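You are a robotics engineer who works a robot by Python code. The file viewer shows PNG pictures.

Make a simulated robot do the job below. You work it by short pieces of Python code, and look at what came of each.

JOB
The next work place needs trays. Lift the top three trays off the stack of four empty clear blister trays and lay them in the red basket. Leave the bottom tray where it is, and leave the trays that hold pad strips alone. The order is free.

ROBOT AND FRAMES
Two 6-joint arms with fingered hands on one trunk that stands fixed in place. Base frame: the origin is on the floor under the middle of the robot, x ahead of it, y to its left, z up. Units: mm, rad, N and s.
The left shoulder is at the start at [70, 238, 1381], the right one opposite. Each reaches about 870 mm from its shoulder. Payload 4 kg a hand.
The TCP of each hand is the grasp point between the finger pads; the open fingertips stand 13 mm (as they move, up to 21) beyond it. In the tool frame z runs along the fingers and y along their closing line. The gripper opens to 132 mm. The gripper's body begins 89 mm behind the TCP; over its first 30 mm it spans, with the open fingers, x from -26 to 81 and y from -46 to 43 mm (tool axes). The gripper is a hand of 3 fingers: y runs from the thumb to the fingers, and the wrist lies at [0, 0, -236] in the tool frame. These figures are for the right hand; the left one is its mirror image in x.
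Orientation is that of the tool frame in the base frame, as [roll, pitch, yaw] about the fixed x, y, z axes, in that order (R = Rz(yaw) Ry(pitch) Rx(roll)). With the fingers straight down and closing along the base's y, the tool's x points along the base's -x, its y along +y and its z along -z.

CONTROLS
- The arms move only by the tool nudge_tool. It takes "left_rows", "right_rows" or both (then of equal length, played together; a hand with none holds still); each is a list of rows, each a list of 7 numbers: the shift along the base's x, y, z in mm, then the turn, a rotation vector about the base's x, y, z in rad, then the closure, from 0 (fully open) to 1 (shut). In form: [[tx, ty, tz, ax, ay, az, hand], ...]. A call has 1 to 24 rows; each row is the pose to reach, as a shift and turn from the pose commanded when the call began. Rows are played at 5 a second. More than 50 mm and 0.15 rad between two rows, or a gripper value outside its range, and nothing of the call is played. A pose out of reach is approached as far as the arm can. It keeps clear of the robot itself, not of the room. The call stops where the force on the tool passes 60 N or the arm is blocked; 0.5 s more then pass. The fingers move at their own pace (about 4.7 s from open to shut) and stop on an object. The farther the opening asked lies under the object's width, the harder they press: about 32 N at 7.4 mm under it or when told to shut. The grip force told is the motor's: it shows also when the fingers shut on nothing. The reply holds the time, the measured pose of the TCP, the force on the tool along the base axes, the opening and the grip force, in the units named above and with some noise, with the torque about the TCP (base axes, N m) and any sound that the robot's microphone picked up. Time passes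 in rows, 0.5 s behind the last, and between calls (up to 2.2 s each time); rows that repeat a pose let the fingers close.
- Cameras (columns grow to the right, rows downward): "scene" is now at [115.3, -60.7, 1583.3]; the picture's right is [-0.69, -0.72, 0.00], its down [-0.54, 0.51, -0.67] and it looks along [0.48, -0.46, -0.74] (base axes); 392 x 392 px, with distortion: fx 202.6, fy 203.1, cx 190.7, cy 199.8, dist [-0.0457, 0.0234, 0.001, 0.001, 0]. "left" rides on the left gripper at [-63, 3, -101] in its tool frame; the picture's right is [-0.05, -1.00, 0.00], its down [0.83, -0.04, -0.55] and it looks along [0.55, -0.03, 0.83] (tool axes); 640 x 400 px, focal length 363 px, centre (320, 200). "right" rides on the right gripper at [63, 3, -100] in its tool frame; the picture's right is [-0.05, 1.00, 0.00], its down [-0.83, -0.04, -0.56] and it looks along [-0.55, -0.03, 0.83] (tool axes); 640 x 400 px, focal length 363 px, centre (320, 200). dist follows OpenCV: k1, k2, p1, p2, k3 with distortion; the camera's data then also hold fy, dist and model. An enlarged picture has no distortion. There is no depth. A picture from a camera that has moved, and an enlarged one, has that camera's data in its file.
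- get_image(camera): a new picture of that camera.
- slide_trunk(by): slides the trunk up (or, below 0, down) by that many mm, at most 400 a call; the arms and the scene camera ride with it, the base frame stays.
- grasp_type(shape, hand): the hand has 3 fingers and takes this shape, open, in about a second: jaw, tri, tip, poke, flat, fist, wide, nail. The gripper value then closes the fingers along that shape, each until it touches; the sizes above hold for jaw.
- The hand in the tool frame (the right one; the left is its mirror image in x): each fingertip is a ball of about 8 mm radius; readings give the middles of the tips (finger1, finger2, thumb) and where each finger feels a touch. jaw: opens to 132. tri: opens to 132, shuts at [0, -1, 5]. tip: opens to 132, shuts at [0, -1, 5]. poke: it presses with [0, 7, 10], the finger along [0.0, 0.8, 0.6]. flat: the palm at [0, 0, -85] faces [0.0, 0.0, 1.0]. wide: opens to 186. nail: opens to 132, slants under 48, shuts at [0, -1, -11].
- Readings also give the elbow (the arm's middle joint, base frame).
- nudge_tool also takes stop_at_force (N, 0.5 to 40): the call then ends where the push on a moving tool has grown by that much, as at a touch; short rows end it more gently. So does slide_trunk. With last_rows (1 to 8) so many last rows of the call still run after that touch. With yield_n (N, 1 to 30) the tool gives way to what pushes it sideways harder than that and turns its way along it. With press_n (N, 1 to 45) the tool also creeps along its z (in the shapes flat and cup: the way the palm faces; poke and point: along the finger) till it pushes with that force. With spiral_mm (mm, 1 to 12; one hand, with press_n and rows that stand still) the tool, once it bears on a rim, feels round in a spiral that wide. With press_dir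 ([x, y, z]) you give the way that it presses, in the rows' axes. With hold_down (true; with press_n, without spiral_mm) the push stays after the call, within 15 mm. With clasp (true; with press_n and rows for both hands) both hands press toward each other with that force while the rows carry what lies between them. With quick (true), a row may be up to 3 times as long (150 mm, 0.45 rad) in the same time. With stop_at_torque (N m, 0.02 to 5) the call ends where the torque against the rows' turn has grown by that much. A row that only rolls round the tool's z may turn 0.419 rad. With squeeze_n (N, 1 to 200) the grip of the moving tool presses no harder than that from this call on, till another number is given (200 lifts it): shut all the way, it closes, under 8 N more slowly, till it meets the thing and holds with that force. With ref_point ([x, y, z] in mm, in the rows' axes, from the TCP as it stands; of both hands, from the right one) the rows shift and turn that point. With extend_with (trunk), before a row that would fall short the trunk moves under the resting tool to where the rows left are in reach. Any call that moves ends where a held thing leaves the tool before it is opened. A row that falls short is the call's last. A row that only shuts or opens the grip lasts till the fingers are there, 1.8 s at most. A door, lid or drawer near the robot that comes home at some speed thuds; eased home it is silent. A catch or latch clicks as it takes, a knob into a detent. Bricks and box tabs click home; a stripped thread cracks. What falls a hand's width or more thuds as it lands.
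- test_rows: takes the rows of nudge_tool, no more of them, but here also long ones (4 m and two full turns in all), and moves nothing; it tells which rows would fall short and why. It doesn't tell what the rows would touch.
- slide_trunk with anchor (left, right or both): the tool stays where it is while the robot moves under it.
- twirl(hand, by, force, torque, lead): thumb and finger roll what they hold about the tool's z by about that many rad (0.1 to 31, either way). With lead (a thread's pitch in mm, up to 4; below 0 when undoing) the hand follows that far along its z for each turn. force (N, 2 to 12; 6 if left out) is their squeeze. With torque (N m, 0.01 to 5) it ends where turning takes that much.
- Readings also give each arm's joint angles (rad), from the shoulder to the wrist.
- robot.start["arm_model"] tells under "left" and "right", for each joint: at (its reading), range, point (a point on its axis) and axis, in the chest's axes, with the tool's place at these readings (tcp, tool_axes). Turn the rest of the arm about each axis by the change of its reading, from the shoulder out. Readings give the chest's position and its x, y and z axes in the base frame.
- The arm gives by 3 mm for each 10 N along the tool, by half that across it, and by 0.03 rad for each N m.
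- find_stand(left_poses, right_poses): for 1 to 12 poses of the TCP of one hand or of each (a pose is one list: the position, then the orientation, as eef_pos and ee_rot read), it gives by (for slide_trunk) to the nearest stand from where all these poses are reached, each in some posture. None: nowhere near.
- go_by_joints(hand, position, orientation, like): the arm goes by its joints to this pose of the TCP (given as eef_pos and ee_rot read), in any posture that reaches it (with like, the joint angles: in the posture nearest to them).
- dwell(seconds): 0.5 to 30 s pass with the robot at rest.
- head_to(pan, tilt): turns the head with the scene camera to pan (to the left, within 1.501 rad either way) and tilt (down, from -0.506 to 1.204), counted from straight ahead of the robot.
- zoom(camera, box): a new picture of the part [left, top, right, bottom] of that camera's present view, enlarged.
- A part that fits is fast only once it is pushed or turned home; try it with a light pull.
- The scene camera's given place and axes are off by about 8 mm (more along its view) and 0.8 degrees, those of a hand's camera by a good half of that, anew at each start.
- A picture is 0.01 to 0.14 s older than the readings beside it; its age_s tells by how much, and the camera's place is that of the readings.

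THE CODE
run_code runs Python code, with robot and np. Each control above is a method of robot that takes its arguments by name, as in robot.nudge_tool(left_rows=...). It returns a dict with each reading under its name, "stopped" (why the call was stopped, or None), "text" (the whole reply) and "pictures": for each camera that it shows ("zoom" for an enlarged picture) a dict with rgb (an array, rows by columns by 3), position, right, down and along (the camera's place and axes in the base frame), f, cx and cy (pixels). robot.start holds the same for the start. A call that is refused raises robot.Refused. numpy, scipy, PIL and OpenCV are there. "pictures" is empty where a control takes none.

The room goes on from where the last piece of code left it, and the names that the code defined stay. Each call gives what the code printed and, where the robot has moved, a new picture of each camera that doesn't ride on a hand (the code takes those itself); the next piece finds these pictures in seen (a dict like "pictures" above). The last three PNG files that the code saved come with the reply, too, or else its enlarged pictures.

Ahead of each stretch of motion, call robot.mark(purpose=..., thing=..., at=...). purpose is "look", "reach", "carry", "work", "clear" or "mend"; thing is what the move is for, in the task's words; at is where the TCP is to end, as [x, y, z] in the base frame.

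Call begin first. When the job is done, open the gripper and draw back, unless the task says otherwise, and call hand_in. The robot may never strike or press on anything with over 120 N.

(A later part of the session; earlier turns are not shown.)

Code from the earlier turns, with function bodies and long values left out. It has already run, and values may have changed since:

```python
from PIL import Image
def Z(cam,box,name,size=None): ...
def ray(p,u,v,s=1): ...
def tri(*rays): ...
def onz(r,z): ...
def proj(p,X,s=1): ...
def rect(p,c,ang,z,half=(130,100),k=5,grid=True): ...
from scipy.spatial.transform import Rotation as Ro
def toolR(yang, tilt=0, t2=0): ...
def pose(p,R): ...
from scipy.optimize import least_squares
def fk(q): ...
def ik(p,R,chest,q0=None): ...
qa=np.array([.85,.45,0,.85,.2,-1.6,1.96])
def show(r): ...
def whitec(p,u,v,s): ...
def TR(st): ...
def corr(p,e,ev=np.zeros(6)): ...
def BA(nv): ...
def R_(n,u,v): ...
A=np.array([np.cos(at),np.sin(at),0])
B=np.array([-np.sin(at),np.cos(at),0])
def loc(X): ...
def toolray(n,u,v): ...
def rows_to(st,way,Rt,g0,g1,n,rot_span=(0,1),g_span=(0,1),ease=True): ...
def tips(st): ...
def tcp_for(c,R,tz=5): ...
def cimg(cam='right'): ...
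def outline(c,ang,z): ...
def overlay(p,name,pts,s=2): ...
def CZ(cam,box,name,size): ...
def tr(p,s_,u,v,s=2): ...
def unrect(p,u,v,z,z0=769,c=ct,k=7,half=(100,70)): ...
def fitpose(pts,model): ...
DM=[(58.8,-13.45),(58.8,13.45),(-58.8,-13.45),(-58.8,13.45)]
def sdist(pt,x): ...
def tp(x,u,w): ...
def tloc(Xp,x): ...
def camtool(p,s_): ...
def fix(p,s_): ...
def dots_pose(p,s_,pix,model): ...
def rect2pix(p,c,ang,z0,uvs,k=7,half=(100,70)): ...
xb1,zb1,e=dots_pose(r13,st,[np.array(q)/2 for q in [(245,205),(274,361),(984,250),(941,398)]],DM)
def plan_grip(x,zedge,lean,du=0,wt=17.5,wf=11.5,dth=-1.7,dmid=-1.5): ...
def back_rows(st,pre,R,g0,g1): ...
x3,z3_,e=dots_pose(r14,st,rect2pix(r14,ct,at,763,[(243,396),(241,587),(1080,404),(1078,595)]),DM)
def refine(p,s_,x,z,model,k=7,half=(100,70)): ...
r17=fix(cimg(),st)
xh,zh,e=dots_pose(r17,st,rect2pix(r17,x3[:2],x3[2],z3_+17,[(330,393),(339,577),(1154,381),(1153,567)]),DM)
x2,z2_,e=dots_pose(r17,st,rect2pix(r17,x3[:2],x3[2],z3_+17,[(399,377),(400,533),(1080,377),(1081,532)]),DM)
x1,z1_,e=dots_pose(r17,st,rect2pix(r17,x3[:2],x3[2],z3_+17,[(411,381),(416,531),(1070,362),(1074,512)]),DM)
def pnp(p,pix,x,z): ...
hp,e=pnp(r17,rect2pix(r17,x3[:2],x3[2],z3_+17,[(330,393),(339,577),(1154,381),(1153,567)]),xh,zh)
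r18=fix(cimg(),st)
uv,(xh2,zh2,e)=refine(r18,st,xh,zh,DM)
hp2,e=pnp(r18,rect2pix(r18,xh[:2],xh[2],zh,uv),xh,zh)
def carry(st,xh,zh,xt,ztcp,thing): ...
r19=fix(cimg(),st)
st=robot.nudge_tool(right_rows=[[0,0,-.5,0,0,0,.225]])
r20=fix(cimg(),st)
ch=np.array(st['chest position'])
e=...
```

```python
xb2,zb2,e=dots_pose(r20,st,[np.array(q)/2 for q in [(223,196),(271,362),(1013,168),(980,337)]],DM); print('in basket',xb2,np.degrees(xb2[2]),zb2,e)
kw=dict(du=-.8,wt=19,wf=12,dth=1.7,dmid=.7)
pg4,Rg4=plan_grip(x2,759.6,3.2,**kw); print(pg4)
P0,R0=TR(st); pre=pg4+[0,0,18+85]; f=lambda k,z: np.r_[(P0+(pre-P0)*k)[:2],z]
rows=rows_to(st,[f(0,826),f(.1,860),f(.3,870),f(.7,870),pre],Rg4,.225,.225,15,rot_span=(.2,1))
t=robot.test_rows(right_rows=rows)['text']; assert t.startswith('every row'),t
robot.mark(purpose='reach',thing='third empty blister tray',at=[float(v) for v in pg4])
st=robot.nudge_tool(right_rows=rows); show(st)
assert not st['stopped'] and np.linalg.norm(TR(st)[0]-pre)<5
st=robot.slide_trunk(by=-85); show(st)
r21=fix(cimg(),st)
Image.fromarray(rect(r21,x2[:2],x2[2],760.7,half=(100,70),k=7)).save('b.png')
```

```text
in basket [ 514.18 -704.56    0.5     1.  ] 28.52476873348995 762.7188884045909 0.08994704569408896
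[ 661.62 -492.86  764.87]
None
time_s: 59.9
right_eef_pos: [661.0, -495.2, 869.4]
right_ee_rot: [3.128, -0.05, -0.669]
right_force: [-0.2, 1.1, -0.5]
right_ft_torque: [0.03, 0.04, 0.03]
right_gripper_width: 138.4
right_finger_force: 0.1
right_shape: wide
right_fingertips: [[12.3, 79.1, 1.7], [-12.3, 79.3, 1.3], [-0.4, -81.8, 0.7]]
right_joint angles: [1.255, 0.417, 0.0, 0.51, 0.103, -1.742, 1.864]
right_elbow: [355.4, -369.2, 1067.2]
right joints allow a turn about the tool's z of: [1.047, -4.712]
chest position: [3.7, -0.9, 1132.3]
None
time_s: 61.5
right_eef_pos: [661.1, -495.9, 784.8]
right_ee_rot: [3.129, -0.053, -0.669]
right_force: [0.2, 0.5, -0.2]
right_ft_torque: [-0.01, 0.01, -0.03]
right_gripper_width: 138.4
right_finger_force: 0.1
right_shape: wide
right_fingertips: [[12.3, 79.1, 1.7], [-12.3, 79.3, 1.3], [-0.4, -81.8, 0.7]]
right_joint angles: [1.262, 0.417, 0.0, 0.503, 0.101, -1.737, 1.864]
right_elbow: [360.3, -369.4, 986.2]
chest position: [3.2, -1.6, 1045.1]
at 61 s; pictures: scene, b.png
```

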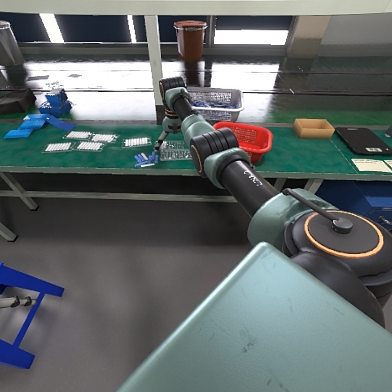

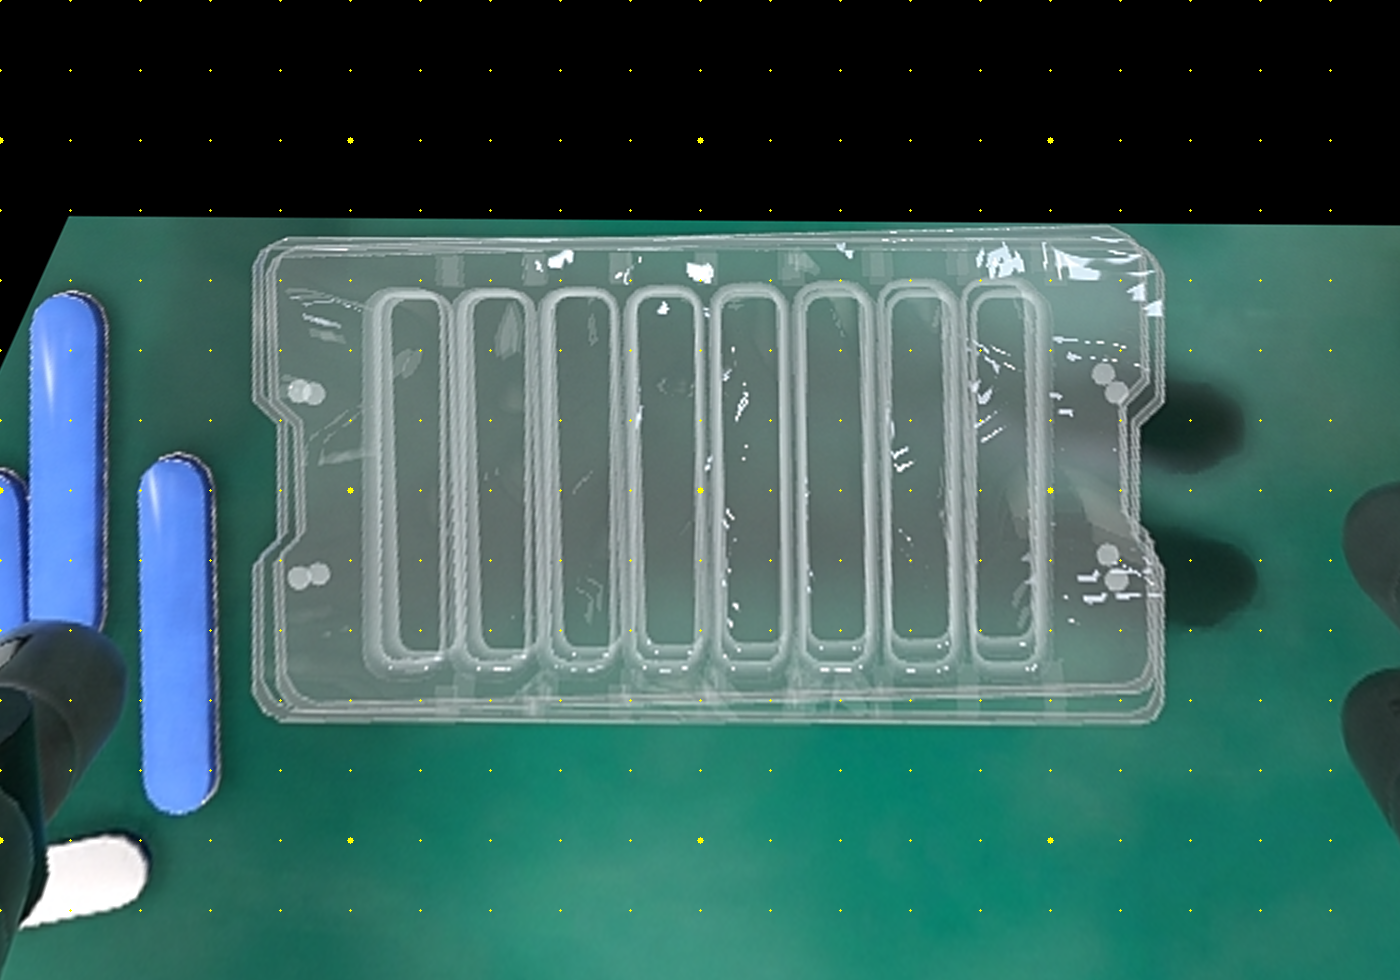

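```python
x2b,z2b,e=dots_pose(r21,st,rect2pix(r21,x2[:2],x2[2],760.7,[(299,391),(299,578),(1116,392),(1116,579)]),DM); print(loc(np.r_[x2b[:2],z2b]),np.degrees(x2b[2]),e)
print(refine(r21,st,x2b,z2b,DM))
pg4,Rg4=plan_grip(x2b,z2b-1.1,3.2,**kw)
P0,R0=TR(st); print(pg4-P0,np.degrees(Ro.from_matrix(Rg4@R0.T).as_rotvec()))
CL=np.array([[12,69.5,5.3],[-12,73,4.8],[0,-75.2,3.5]])
print('open at grip',[tloc(pg4+R0@t,x2b)-[0,0,z2b-1.1] for t in np.array(st['right_fingertips'])])
print('closed',[tloc(pg4+R0@t,x2b)-[0,0,z2b-1.1] for t in CL])
assert np.linalg.norm((pg4-P0)-[0,0,-20])<5
robot.mark(purpose='reach',thing='third empty blister tray',at=[float(v) for v in pg4])
st=robot.nudge_tool(right_rows=rows_to(st,[pg4+[0,0,10],pg4],None,.225,.225,4,ease=False),stop_at_force=3); show(st)
r22=fix(cimg(),st)
Image.fromarray(rect(r22,x2b[:2],x2b[2],z2b,half=(100,70),k=7)).save('b.png')
uv,(x2c,z2c,e)=refine(r22,st,x2b,z2b,DM); print(uv,z2c,e)
P0,R0=TR(st); print('closed',[tloc(P0+R0@t,x2c)-[0,0,z2c-1.1] for t in CL])
```

```text
[ -0.77   1.   759.74] 49.06236985099514 0.01784511826247126
([(np.int64(303), np.int64(398)), (np.int64(288), np.int64(584)), (np.int64(1098), np.int64(377)), (np.int64(1112), np.int64(584))], (array([ 674.68, -502.28,    0.87,    1.  ]), np.float64(757.9730267892332), np.float64(1.8720503877569854)))
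[  0.16   2.01 -20.9 ] [ 0.13 -0.31  0.15]
open at grip [array([-80.9 ,  -0.32,   5.21]), array([-82.21,  24.23,   4.31]), array([79.26, 19.61,  3.52])]
closed [array([-71.36,   0.22,   1.48]), array([-75.94,  24.03,   0.76]), array([72.66, 18.77,  0.83])]
None
time_s: 62.8
right_eef_pos: [661.4, -493.0, 763.6]
right_ee_rot: [3.13, -0.049, -0.669]
right_force: [-0.8, 0.3, -0.8]
right_ft_torque: [0.0, -0.02, 0.0]
right_gripper_width: 138.4
right_finger_force: 0.0
right_shape: wide
right_fingertips: [[12.3, 79.1, 1.7], [-12.3, 79.3, 1.3], [-0.4, -81.8, 0.7]]
right_joint angles: [1.22, 0.414, 0.0, 0.51, 0.115, -1.707, 1.871]
right_elbow: [355.9, -364.1, 973.4]
right joints allow a turn about the tool's z of: [1.047, -4.887]
chest position: [3.5, -1.7, 1045.1]
[(np.int64(296), np.int64(395)), (np.int64(300), np.int64(578)), (np.int64(1109), np.int64(395)), (np.int64(1109), np.int64(590))] 758.2348806574477 0.571094143174264
closed [array([-70.12,  -0.24,   2.56]), array([-74.86,  23.55,   1.93]), array([73.77, 19.26,  2.1 ])]
at 63 s; pictures: scene, b.png
```

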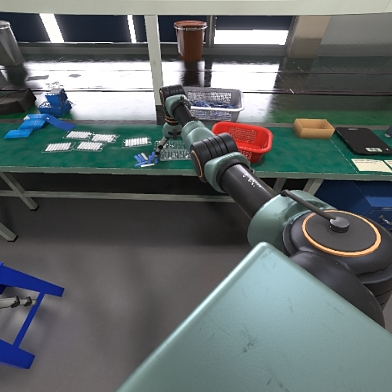

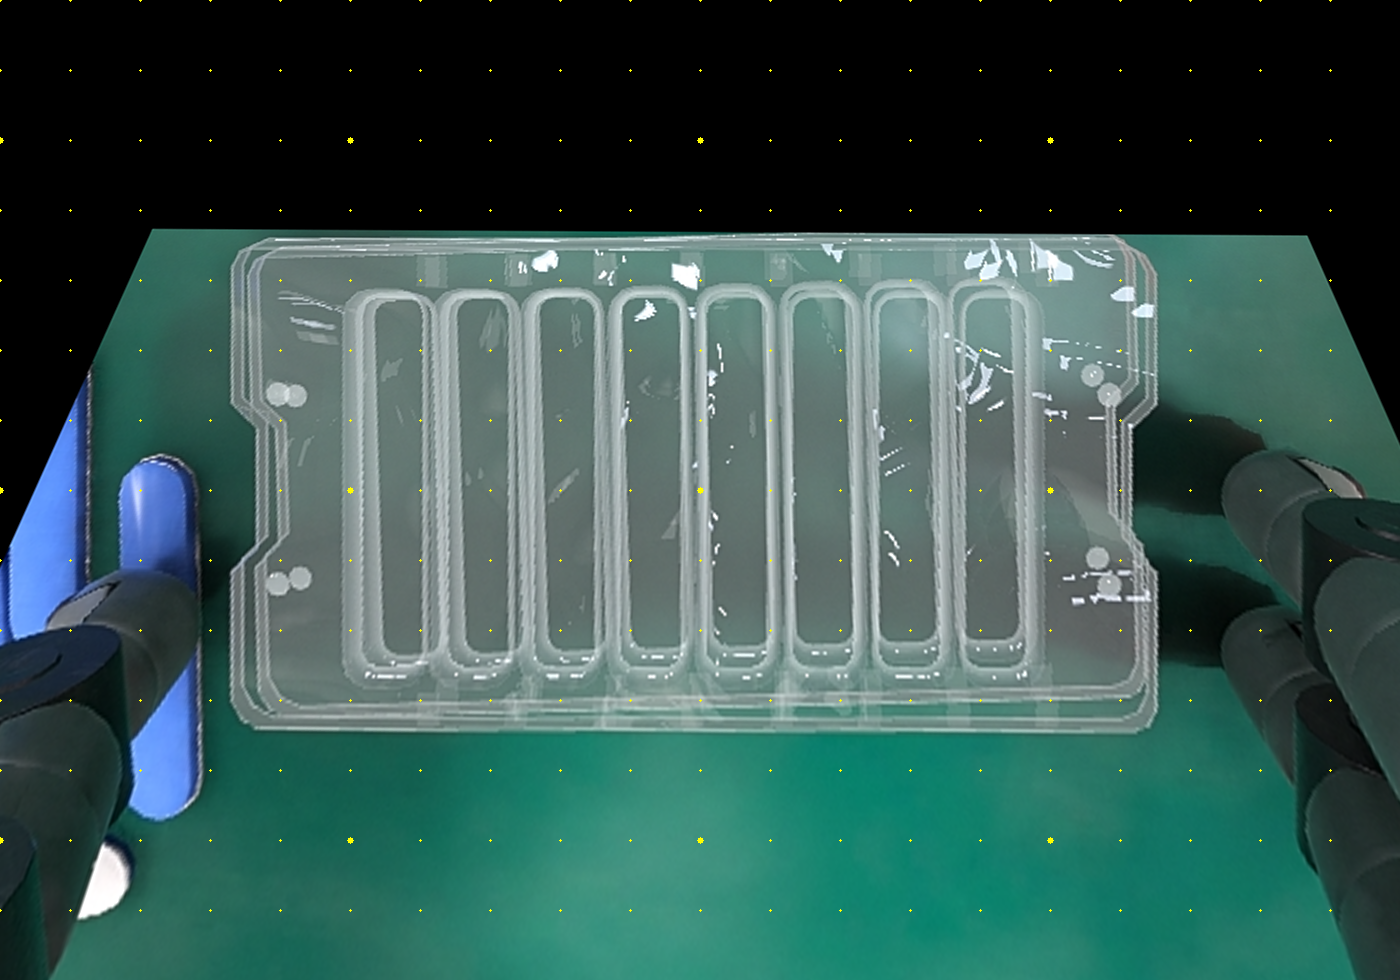

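```python
x2c,z2c,e=dots_pose(r22,st,rect2pix(r22,x2b[:2],x2b[2],z2b,[(278,393),(277,584),(1109,395),(1109,585)]),DM); print(z2c,e)
x1c,z1c,e=dots_pose(r22,st,rect2pix(r22,x2b[:2],x2b[2],z2b,[(296,395),(300,578),(1092,375),(1098,558)]),DM); print(z1c,e)
P0,R0=TR(st); print('closed',[tloc(P0+R0@t,x2c)-[0,0,z2c-1.1] for t in CL])
out=-B
rv=out*0.005
if (Ro.from_rotvec(rv).apply(A))[2]<0: rv=-rv
sh=0.9*A+[0,0,1.5]
R1=Ro.from_rotvec(rv).as_matrix()@R0
print('after',[tloc(P0+sh+R1@t,x2c)-[0,0,z2c-1.1] for t in CL])
row=[float(v) for v in np.r_[sh,rv]]
st=robot.nudge_tool(right_rows=[row+[.225],row+[1]],squeeze_n=4); show(st)
print([tloc(t,x2c)-[0,0,z2c-1.1] for t in tips(st)])
r23=fix(cimg(),st)
Image.fromarray(rect(r23,x2b[:2],x2b[2],z2c,half=(100,70),k=7)).save('b.png')
s14=Z('scene',[148,128,198,178],'s14.png',3)
```

```text
760.8129818847443 0.0730295402558454
756.2824892417709 0.10665374168365815
closed [array([-71.52,   1.08,  -0.01]), array([-76.14,  24.89,  -0.65]), array([72.46, 19.91, -0.48])]
after [array([-70.6 ,   1.09,   1.14]), array([-75.22,  24.9 ,   0.48]), array([73.38, 19.92,  1.4 ])]
None
time_s: 64.7
right_eef_pos: [662.5, -491.7, 765.6]
right_ee_rot: [3.141, -0.051, -0.669]
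right_force: [-0.7, 0.8, 2.6]
right_ft_torque: [0.08, -0.09, 0.01]
right_gripper_width: 128.0
right_finger_force: 4.2
right_shape: wide
right_fingertips: [[12.6, 65.9, 5.8], [-12.7, 70.5, 6.1], [0.6, -75.7, 4.0]]
right_touch: [[12.2, 60.3, 5.6], [-11.4, 64.1, 6.4], [0.2, -69.8, 7.2]]
right_joint angles: [1.22, 0.415, 0.0, 0.517, 0.127, -1.71, 1.871]
right_elbow: [357.2, -367.2, 973.5]
right joints allow a turn about the tool's z of: [1.047, -4.887]
chest position: [3.2, -1.5, 1045.1]
[array([-66.13,   0.61,   0.78]), array([-71.92,  25.61,  -0.81]), array([74.74, 19.37,  1.88])]
at 65 s; pictures: scene, b.png, s14.png
```

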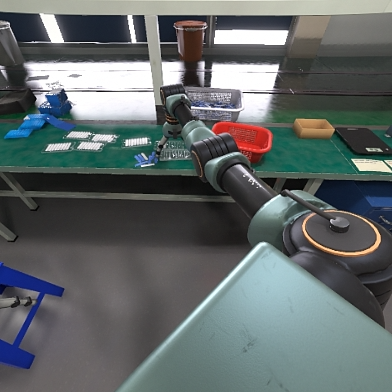

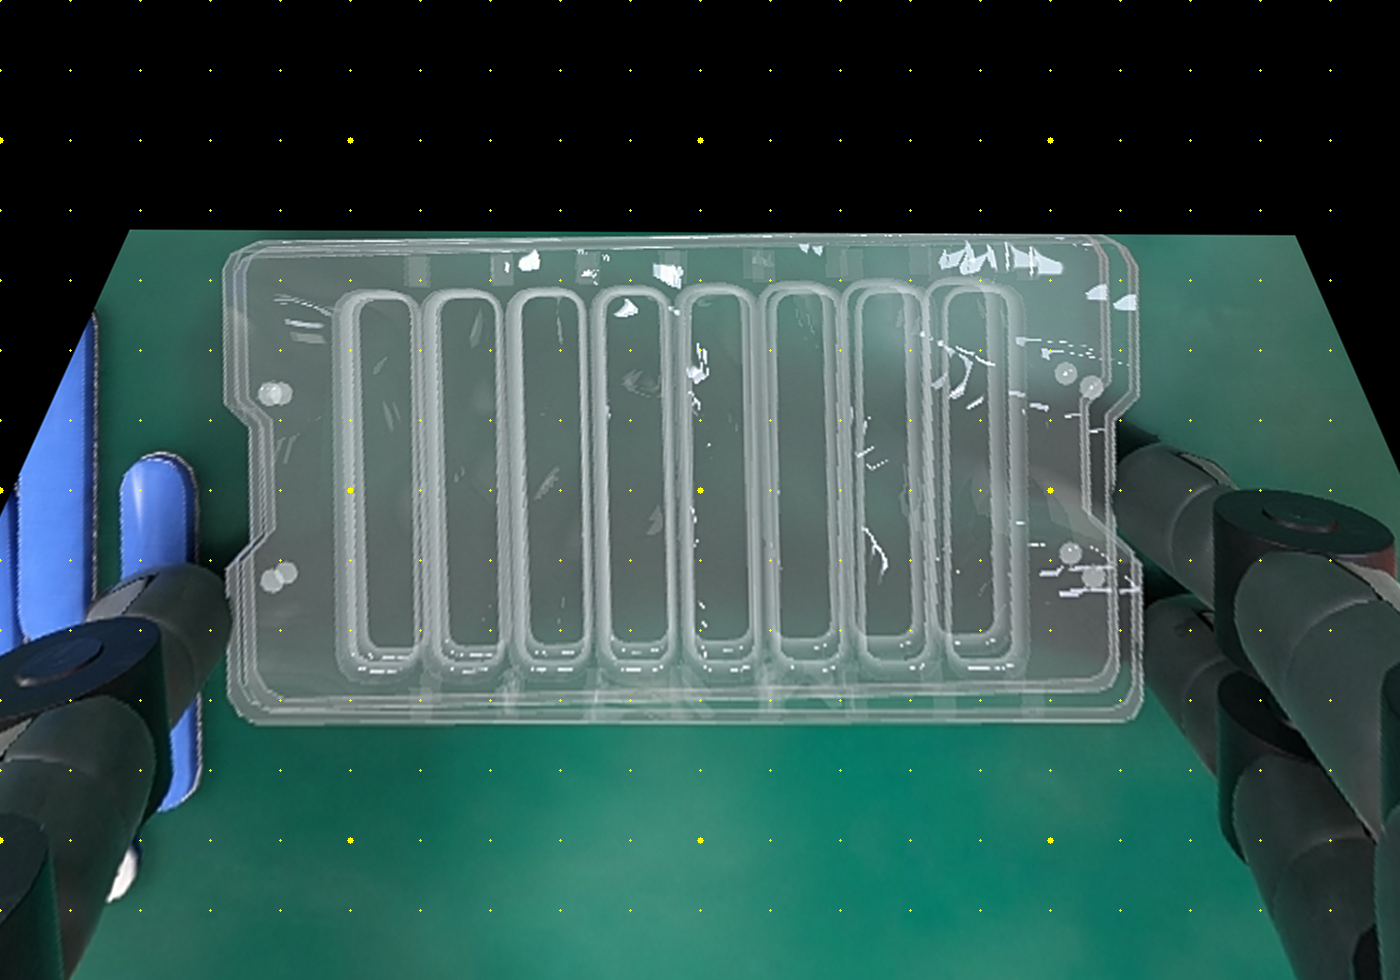

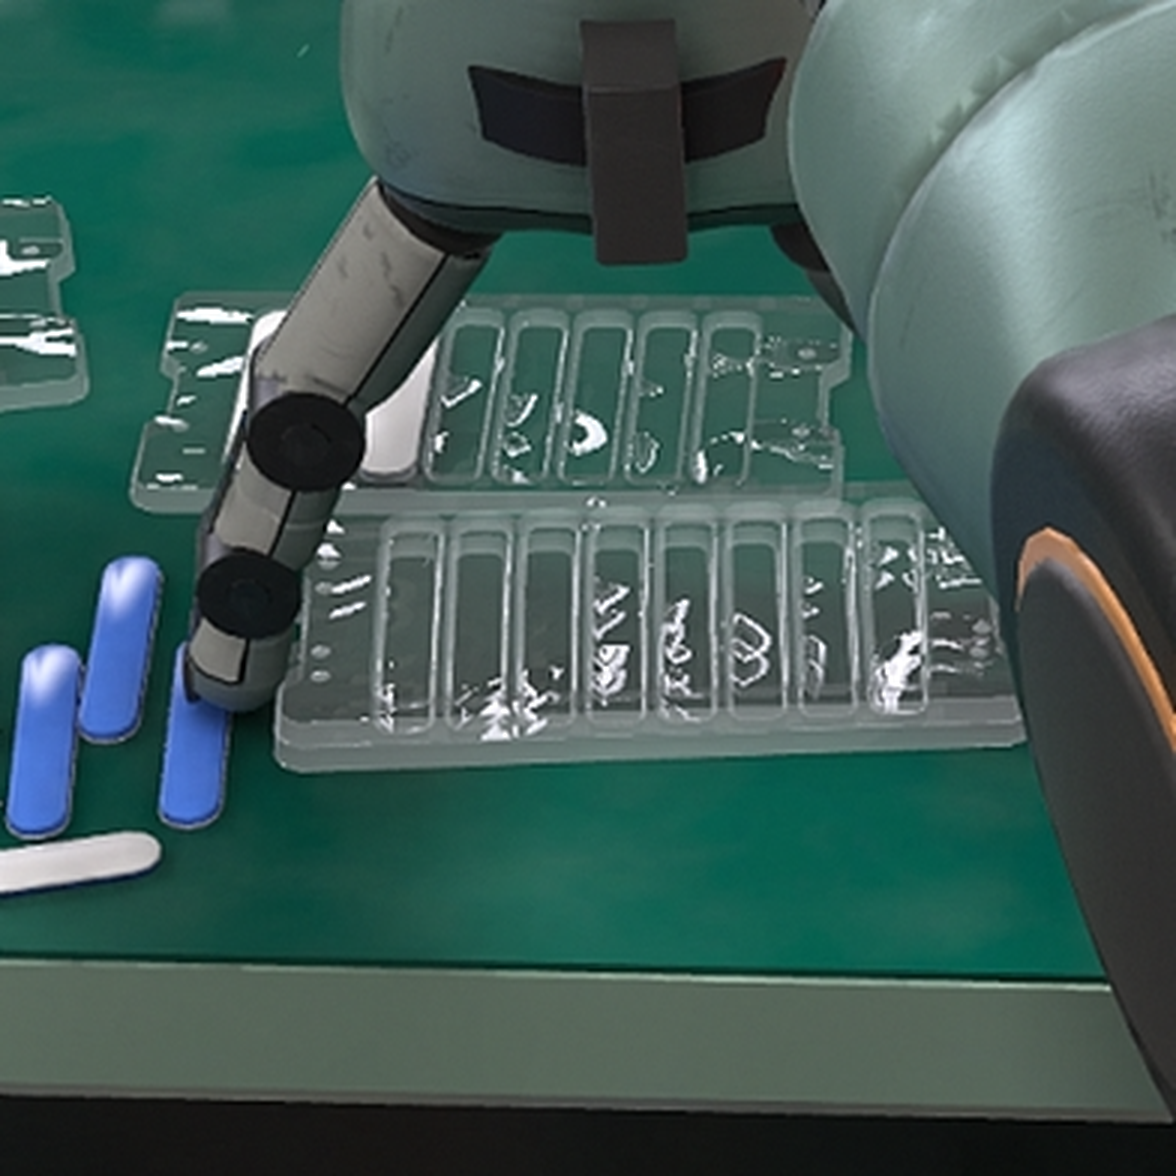

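```python
robot.mark(purpose='carry',thing='third empty blister tray',at=[505,-692,772])
st=robot.nudge_tool(right_rows=[[0,0,z,0,0,0,1] for z in (1.5,4,7,11,17)]); show(st)
if st['stopped'] or st['right_gripper_width']<120:
    robot.mark(purpose='mend',thing='third empty blister tray',at=[float(v) for v in TR(st)[0]])
    st=robot.nudge_tool(right_rows=[[0,0,5,0,0,0,.225]]); show(st)
r24=fix(cimg(),st); st24=st
Image.fromarray(rect(r24,x2b[:2],x2b[2],z2c+17,half=(100,70),k=7)).save('b.png')
s15=Z('scene',[148,128,198,178],'s15.png',3)
```

```text
stopped in row 5 (right hand): the held thing left the tool; the commanded pose is now the measured one
time_s: 66.1
right_eef_pos: [661.8, -493.2, 781.0]
right_ee_rot: [3.138, -0.051, -0.668]
right_force: [-0.2, 1.6, 0.8]
right_ft_torque: [0.01, 0.02, 0.0]
right_gripper_width: 116.8
right_finger_force: 0.0
right_shape: wide
right_fingertips: [[11.7, 60.4, 6.0], [-13.0, 66.7, 5.9], [-0.5, -68.3, 4.8]]
right_joint angles: [1.246, 0.415, 0.0, 0.52, 0.115, -1.738, 1.868]
right_elbow: [358.3, -368.4, 982.0]
right joints allow a turn about the tool's z of: [1.047, -4.887]
chest position: [3.5, -1.7, 1045.1]
stopped in row 5 (right hand): the held thing left the tool; the commanded pose is now the measured one
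None
time_s: 66.9
right_eef_pos: [662.0, -490.9, 784.3]
right_ee_rot: [3.138, -0.051, -0.668]
right_force: [-1.0, -0.1, 0.2]
right_ft_torque: [0.0, 0.01, 0.01]
right_gripper_width: 136.3
right_finger_force: 0.0
right_shape: wide
right_fingertips: [[11.7, 78.6, 2.2], [-11.9, 80.6, 1.9], [0.0, -80.9, 0.3]]
right_joint angles: [1.243, 0.415, 0.0, 0.538, 0.117, -1.754, 1.871]
right_elbow: [356.6, -365.4, 979.8]
right joints allow a turn about the tool's z of: [1.047, -4.887]
chest position: [3.5, -1.7, 1045.1]
at 67 s; pictures: scene, b.png, s15.png
```

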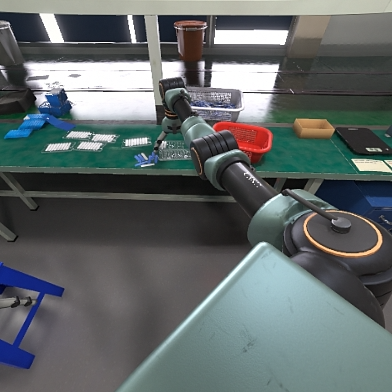

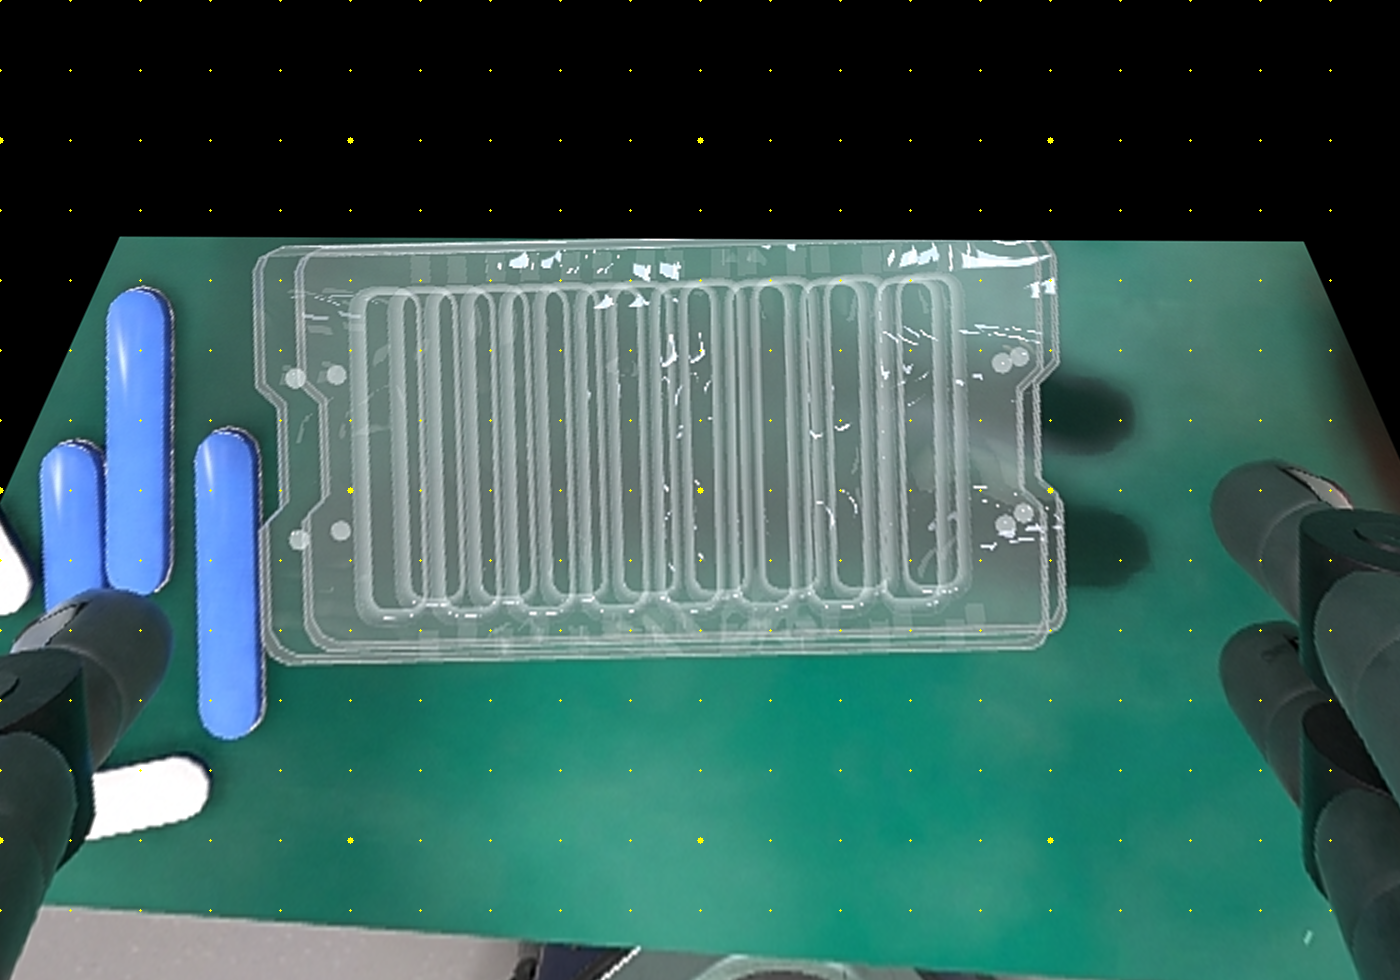

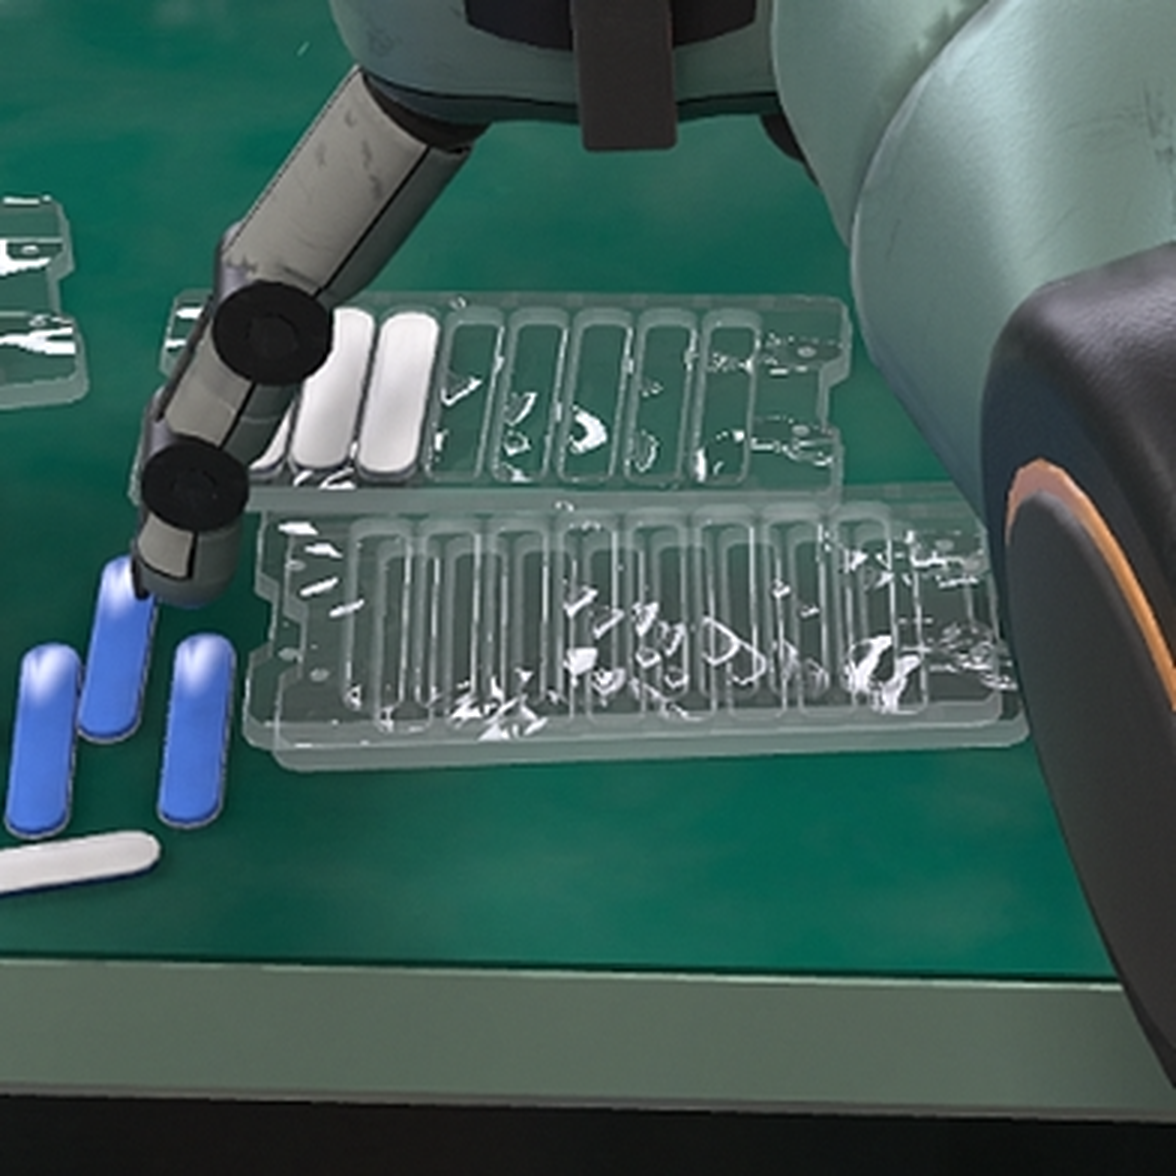

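```python
x2d,z2d,e=dots_pose(r24,st,rect2pix(r24,x2b[:2],x2b[2],z2c+17,[(295,378),(299,540),(1002,363),(1006,525)]),DM); print('2',loc(np.r_[x2d[:2],z2d]),np.degrees(x2d[2]),e)
x1d,z1d,e=dots_pose(r24,st,rect2pix(r24,x2b[:2],x2b[2],z2c+17,[(336,375),(340,531),(1019,357),(1024,513)]),DM); print('1',loc(np.r_[x1d[:2],z1d]),np.degrees(x1d[2]),e,tloc(np.r_[x1d[:2],0],x2d))
print('strip A',[tloc(onz(ray(r24,*q),z2d-9.3),x2d) for q in rect2pix(r24,x2b[:2],x2b[2],z2c+17,[(228,426),(250,435),(260,458),(262,520)])])
def plan2(x,zedge,lean,ut,wt,wf,dth,dnear):
    tht=np.array([0,-72.8,4.3]); nr=np.array([-12,73.3,4.7])
    th=tp(x,ut,wt); fm=tp(x,ut-143,wf); d=th-fm; ag=np.arctan2(d[1],d[0]); d/=np.linalg.norm(d); out=np.array([d[1],-d[0],0])
    R=toolR(ag+np.pi,np.radians(lean))
    s=least_squares(lambda a:[(Ro.from_rotvec(out*a[0]).as_matrix()@R@(tht-nr))[2]-(dth-dnear)],[0.]).x[0]
    R=Ro.from_rotvec(out*s).as_matrix()@R
    return np.r_[th,zedge+dth]-R@tht,R
CL2=np.array([[12,67.3,5.7],[-12,73.3,4.7],[0,-72.8,4.3]])
ch=np.array(st['chest position']); P0,R0=TR(st)
print('now',ik(P0,R0,ch,qa)[0])
for lean in (4.5,5,5.5,6):
    p,R=plan2(x2d,z2d-1.1,lean,71.3-6,-3.5,11.5,.2,-.4)
    print(lean,p-P0,ik(p,R,ch,qa)[:2],[tloc(p+R@t,x2d)-[0,0,z2d-1.1] for t in CL2],robot.test_rows(right_rows=rows_to(st,[p],R,.2,.2,3))['text'].split('\n')[0])
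print('open',[tloc(p+R@t,x2d)-[0,0,z2d-1.1] for t in np.array(st['right_fingertips'])])
```

```text
2 [  7.7    0.88 759.85] 50.287709353559165 0.05060143467699163
1 [  3.01   0.98 755.46] 50.57804156218563 0.07475947196599009 [-4.69  0.15  0.  ]
strip A [array([ 76.05,  -3.35, 750.55]), array([ 72.16,  -1.66, 750.55]), array([ 70.46,   2.48, 750.55]), array([ 70.34,  13.55, 750.55])]
now [ 1.27  0.41  0.    0.48  0.1  -1.72  1.87]
4.5 [ 10.29  -7.59 -20.69] (array([ 1.39,  0.4 ,  0.  ,  0.19,  0.03, -1.52,  1.98]), np.float64(1.3897941479862335)) [array([-75.3 ,  -0.89,   0.46]), array([-78.76,  23.61,  -0.4 ]), array([65.3, -3.5,  0.2])] every row is in reach
5 [ 10.27  -7.56 -20.64] (array([ 1.37,  0.4 ,  0.  ,  0.22,  0.04, -1.53,  1.98]), np.float64(4.037480288444952e-13)) [array([-75.3 ,  -0.89,   0.66]), array([-78.77,  23.6 ,  -0.4 ]), array([65.3, -3.5,  0.2])] every row is in reach
5.5 [ 10.24  -7.53 -20.6 ] (array([ 1.3 ,  0.4 ,  0.  ,  0.34,  0.06, -1.58,  1.99]), np.float64(5.573583804658707e-13)) [array([-75.29,  -0.9 ,   0.87]), array([-78.77,  23.58,  -0.4 ]), array([65.3, -3.5,  0.2])] every row is in reach
6 [ 10.22  -7.5  -20.55] (array([ 1.27,  0.4 ,  0.  ,  0.4 ,  0.07, -1.61,  2.  ]), np.float64(4.66202728208016e-13)) [array([-75.29,  -0.9 ,   1.07]), array([-78.77,  23.57,  -0.4 ]), array([65.3, -3.5,  0.2])] every row is in reach
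open [array([-86.44,   0.94,   4.6 ]), array([-85.99,  24.52,   2.45]), array([73.43, -3.93,  4.12])]
at 67 s; pictures: scene
```

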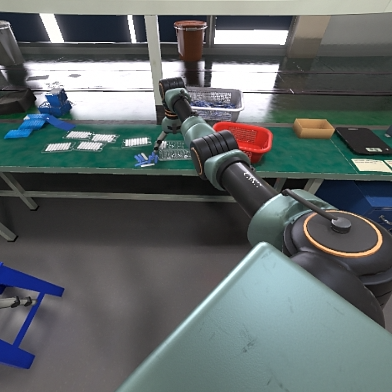

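```python
pg5,Rg5=plan2(x2d,z2d-1.1,5.8,65.5,-3.0,11.5,.3,-.3)
robot.mark(purpose='mend',thing='third empty blister tray that slipped',at=[float(v) for v in pg5])
st=robot.nudge_tool(right_rows=rows_to(st,[pg5+[0,0,11],pg5],Rg5,.21,.21,6,rot_span=(0,.6),ease=False),stop_at_force=3); show(st)
r25=fix(cimg(),st)
Image.fromarray(rect(r25,x2d[:2],x2d[2],z2d,half=(100,70),k=7)).save('b.png')
s16=Z('scene',[148,142,176,170],'s16.png',2.5)
```

```text
None
time_s: 68.8
right_eef_pos: [672.1, -500.7, 766.3]
right_ee_rot: [3.135, -0.101, -0.794]
right_force: [0.0, -0.6, 0.7]
right_ft_torque: [0.0, -0.01, 0.02]
right_gripper_width: 147.4
right_finger_force: 0.1
right_shape: wide
right_fingertips: [[12.1, 81.5, 1.1], [-11.0, 81.1, 0.9], [-0.2, -82.1, -0.2]]
right_joint angles: [1.253, 0.407, 0.0, 0.456, 0.079, -1.641, 1.99]
right_elbow: [357.9, -362.8, 979.1]
right joints allow a turn about the tool's z of: [0.873, -4.887]
chest position: [3.6, -1.8, 1045.1]
at 69 s; pictures: scene, b.png, s16.png
```

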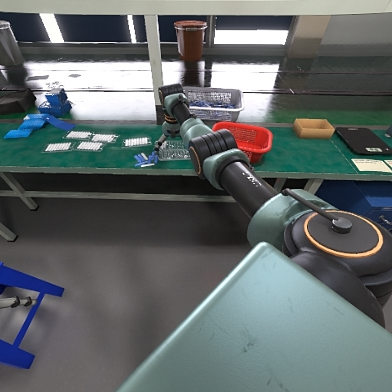

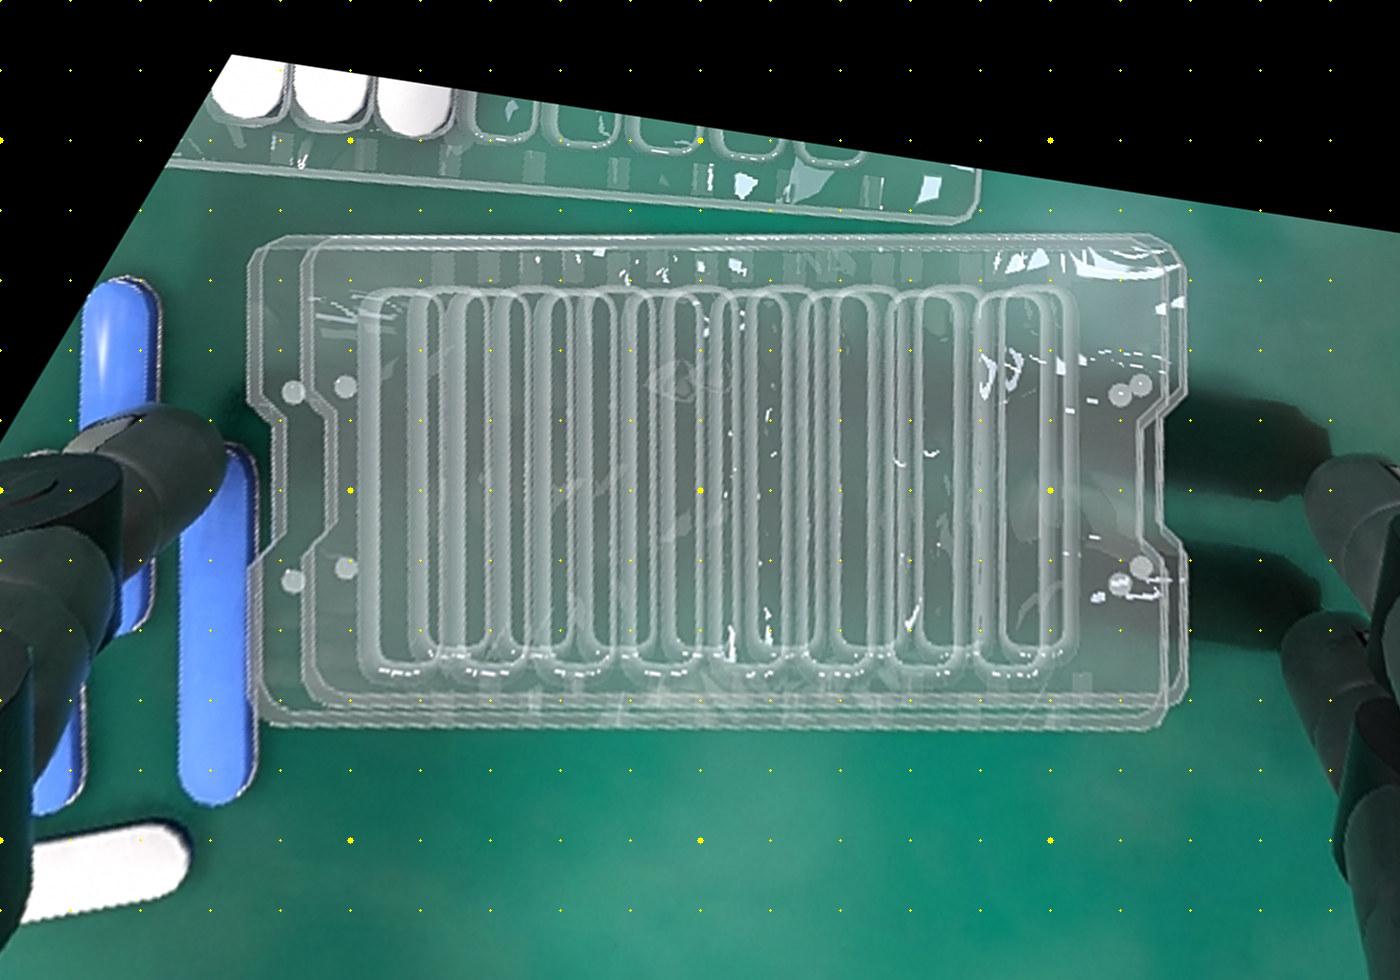

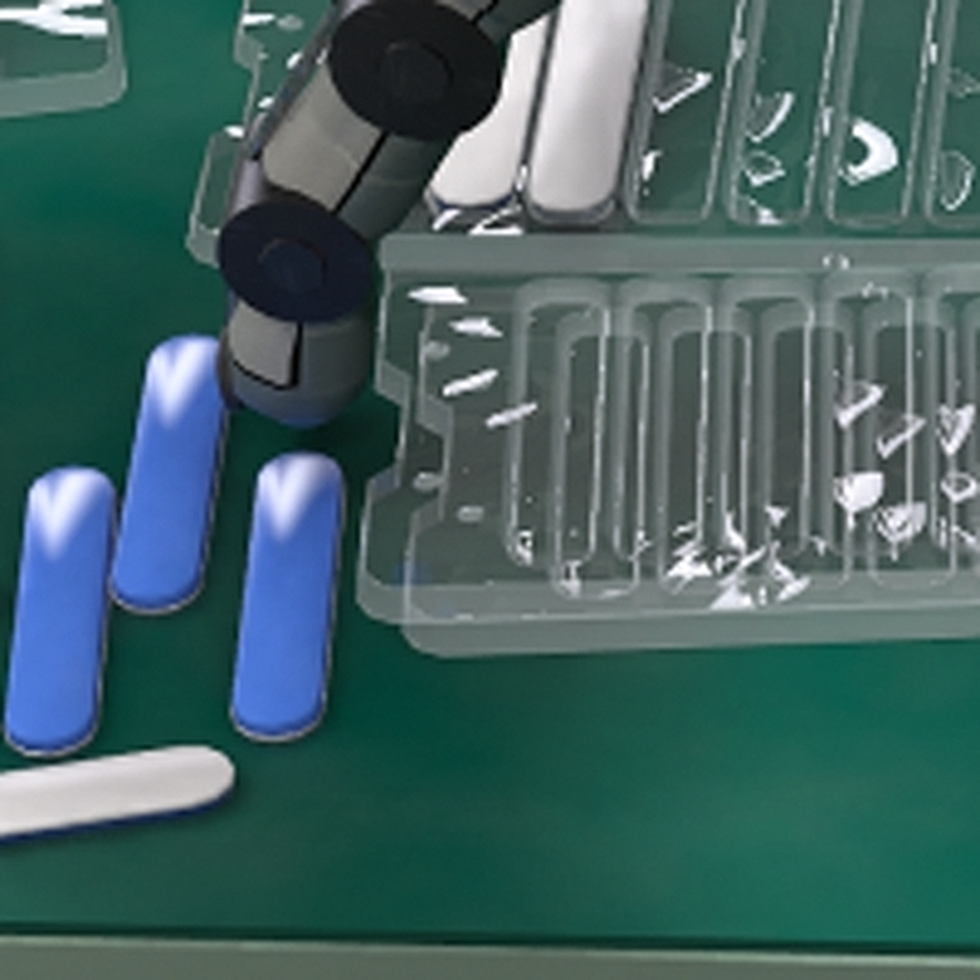

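```python
pix=rect2pix(r25,x2d[:2],x2d[2],z2d,[(293,392),(293,581),(1120,395),(1120,584)])
x2e,z2e,e=dots_pose(r25,st,pix,DM); print(z2e,e)
x1e,z1e,e=dots_pose(r25,st,rect2pix(r25,x2d[:2],x2d[2],z2d,[(345,387),(346,568),(1140,385),(1141,567)]),DM); print(z1e,e,tloc(np.r_[x1e[:2],0],x2e))
P0,R0=TR(st)
print('closed',[tloc(P0+R0@t,x2e)-[0,0,z2e-1.1] for t in CL2])
print('open',[tloc(t,x2e)-[0,0,z2e-1.1] for t in tips(st)])
hp,e=pnp(r25,pix,x2e,z2e); print(np.degrees(hp[3:]))
```

```text
760.3627590893445 0.0477380956081106
755.8626208444855 0.07727189455306416 [-4.72  0.18  0.  ]
closed [array([-76.1 ,  -2.23,   3.02]), array([-79.73,  22.23,   1.63]), array([64.51, -3.93,  2.28])]
open [array([-90.17,  -0.48,   7.7 ]), array([-87.53,  22.38,   5.56]), array([73.85, -4.19,  6.68])]
[-0.1   0.15 50.15]
at 69 s; pictures: none, as the robot has not moved
```

```python
sh=0.6*A+1.0*B+[0,0,-2.1]
row=[float(v) for v in sh]+[0,0,0]
st=robot.nudge_tool(right_rows=[row+[.21],row+[1]],squeeze_n=4); show(st)
print([tloc(t,x2e)-[0,0,z2e-1.1] for t in tips(st)])
try: print(np.array(st['right_touch'])-np.array(st['right_fingertips']))
except Exception as ex: print(ex)
r26=fix(cimg(),st)
Image.fromarray(rect(r26,x2d[:2],x2d[2],z2d,half=(100,70),k=7)).save('b.png')
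s17=Z('scene',[148,142,176,170],'s17.png',2.5)
```

```text
None
time_s: 70.9
right_eef_pos: [671.1, -498.4, 764.3]
right_ee_rot: [3.136, -0.101, -0.789]
right_force: [-0.2, 0.2, 0.6]
right_ft_torque: [0.02, -0.07, 0.03]
right_gripper_width: 124.7
right_finger_force: 3.5
right_shape: wide
right_fingertips: [[12.1, 65.1, 5.9], [-11.9, 70.9, 5.6], [0.6, -73.6, 3.4]]
right_touch: [[10.2, 59.4, 5.6], [-12.3, 64.5, 5.0], [0.5, -67.4, 4.2]]
right_joint angles: [1.243, 0.405, 0.0, 0.469, 0.082, -1.644, 1.993]
right_elbow: [361.1, -365.2, 979.4]
right joints allow a turn about the tool's z of: [0.873, -4.887]
chest position: [3.5, -1.8, 1045.1]
[array([-72.77,  -0.66,   0.75]), array([-76.33,  23.69,  -1.34]), array([66.42, -1.89,  1.31])]
[[-1.9 -5.7 -0.3]
 [-0.4 -6.4 -0.6]
 [-0.1  6.2  0.8]]
at 71 s; pictures: scene, b.png, s17.png
```

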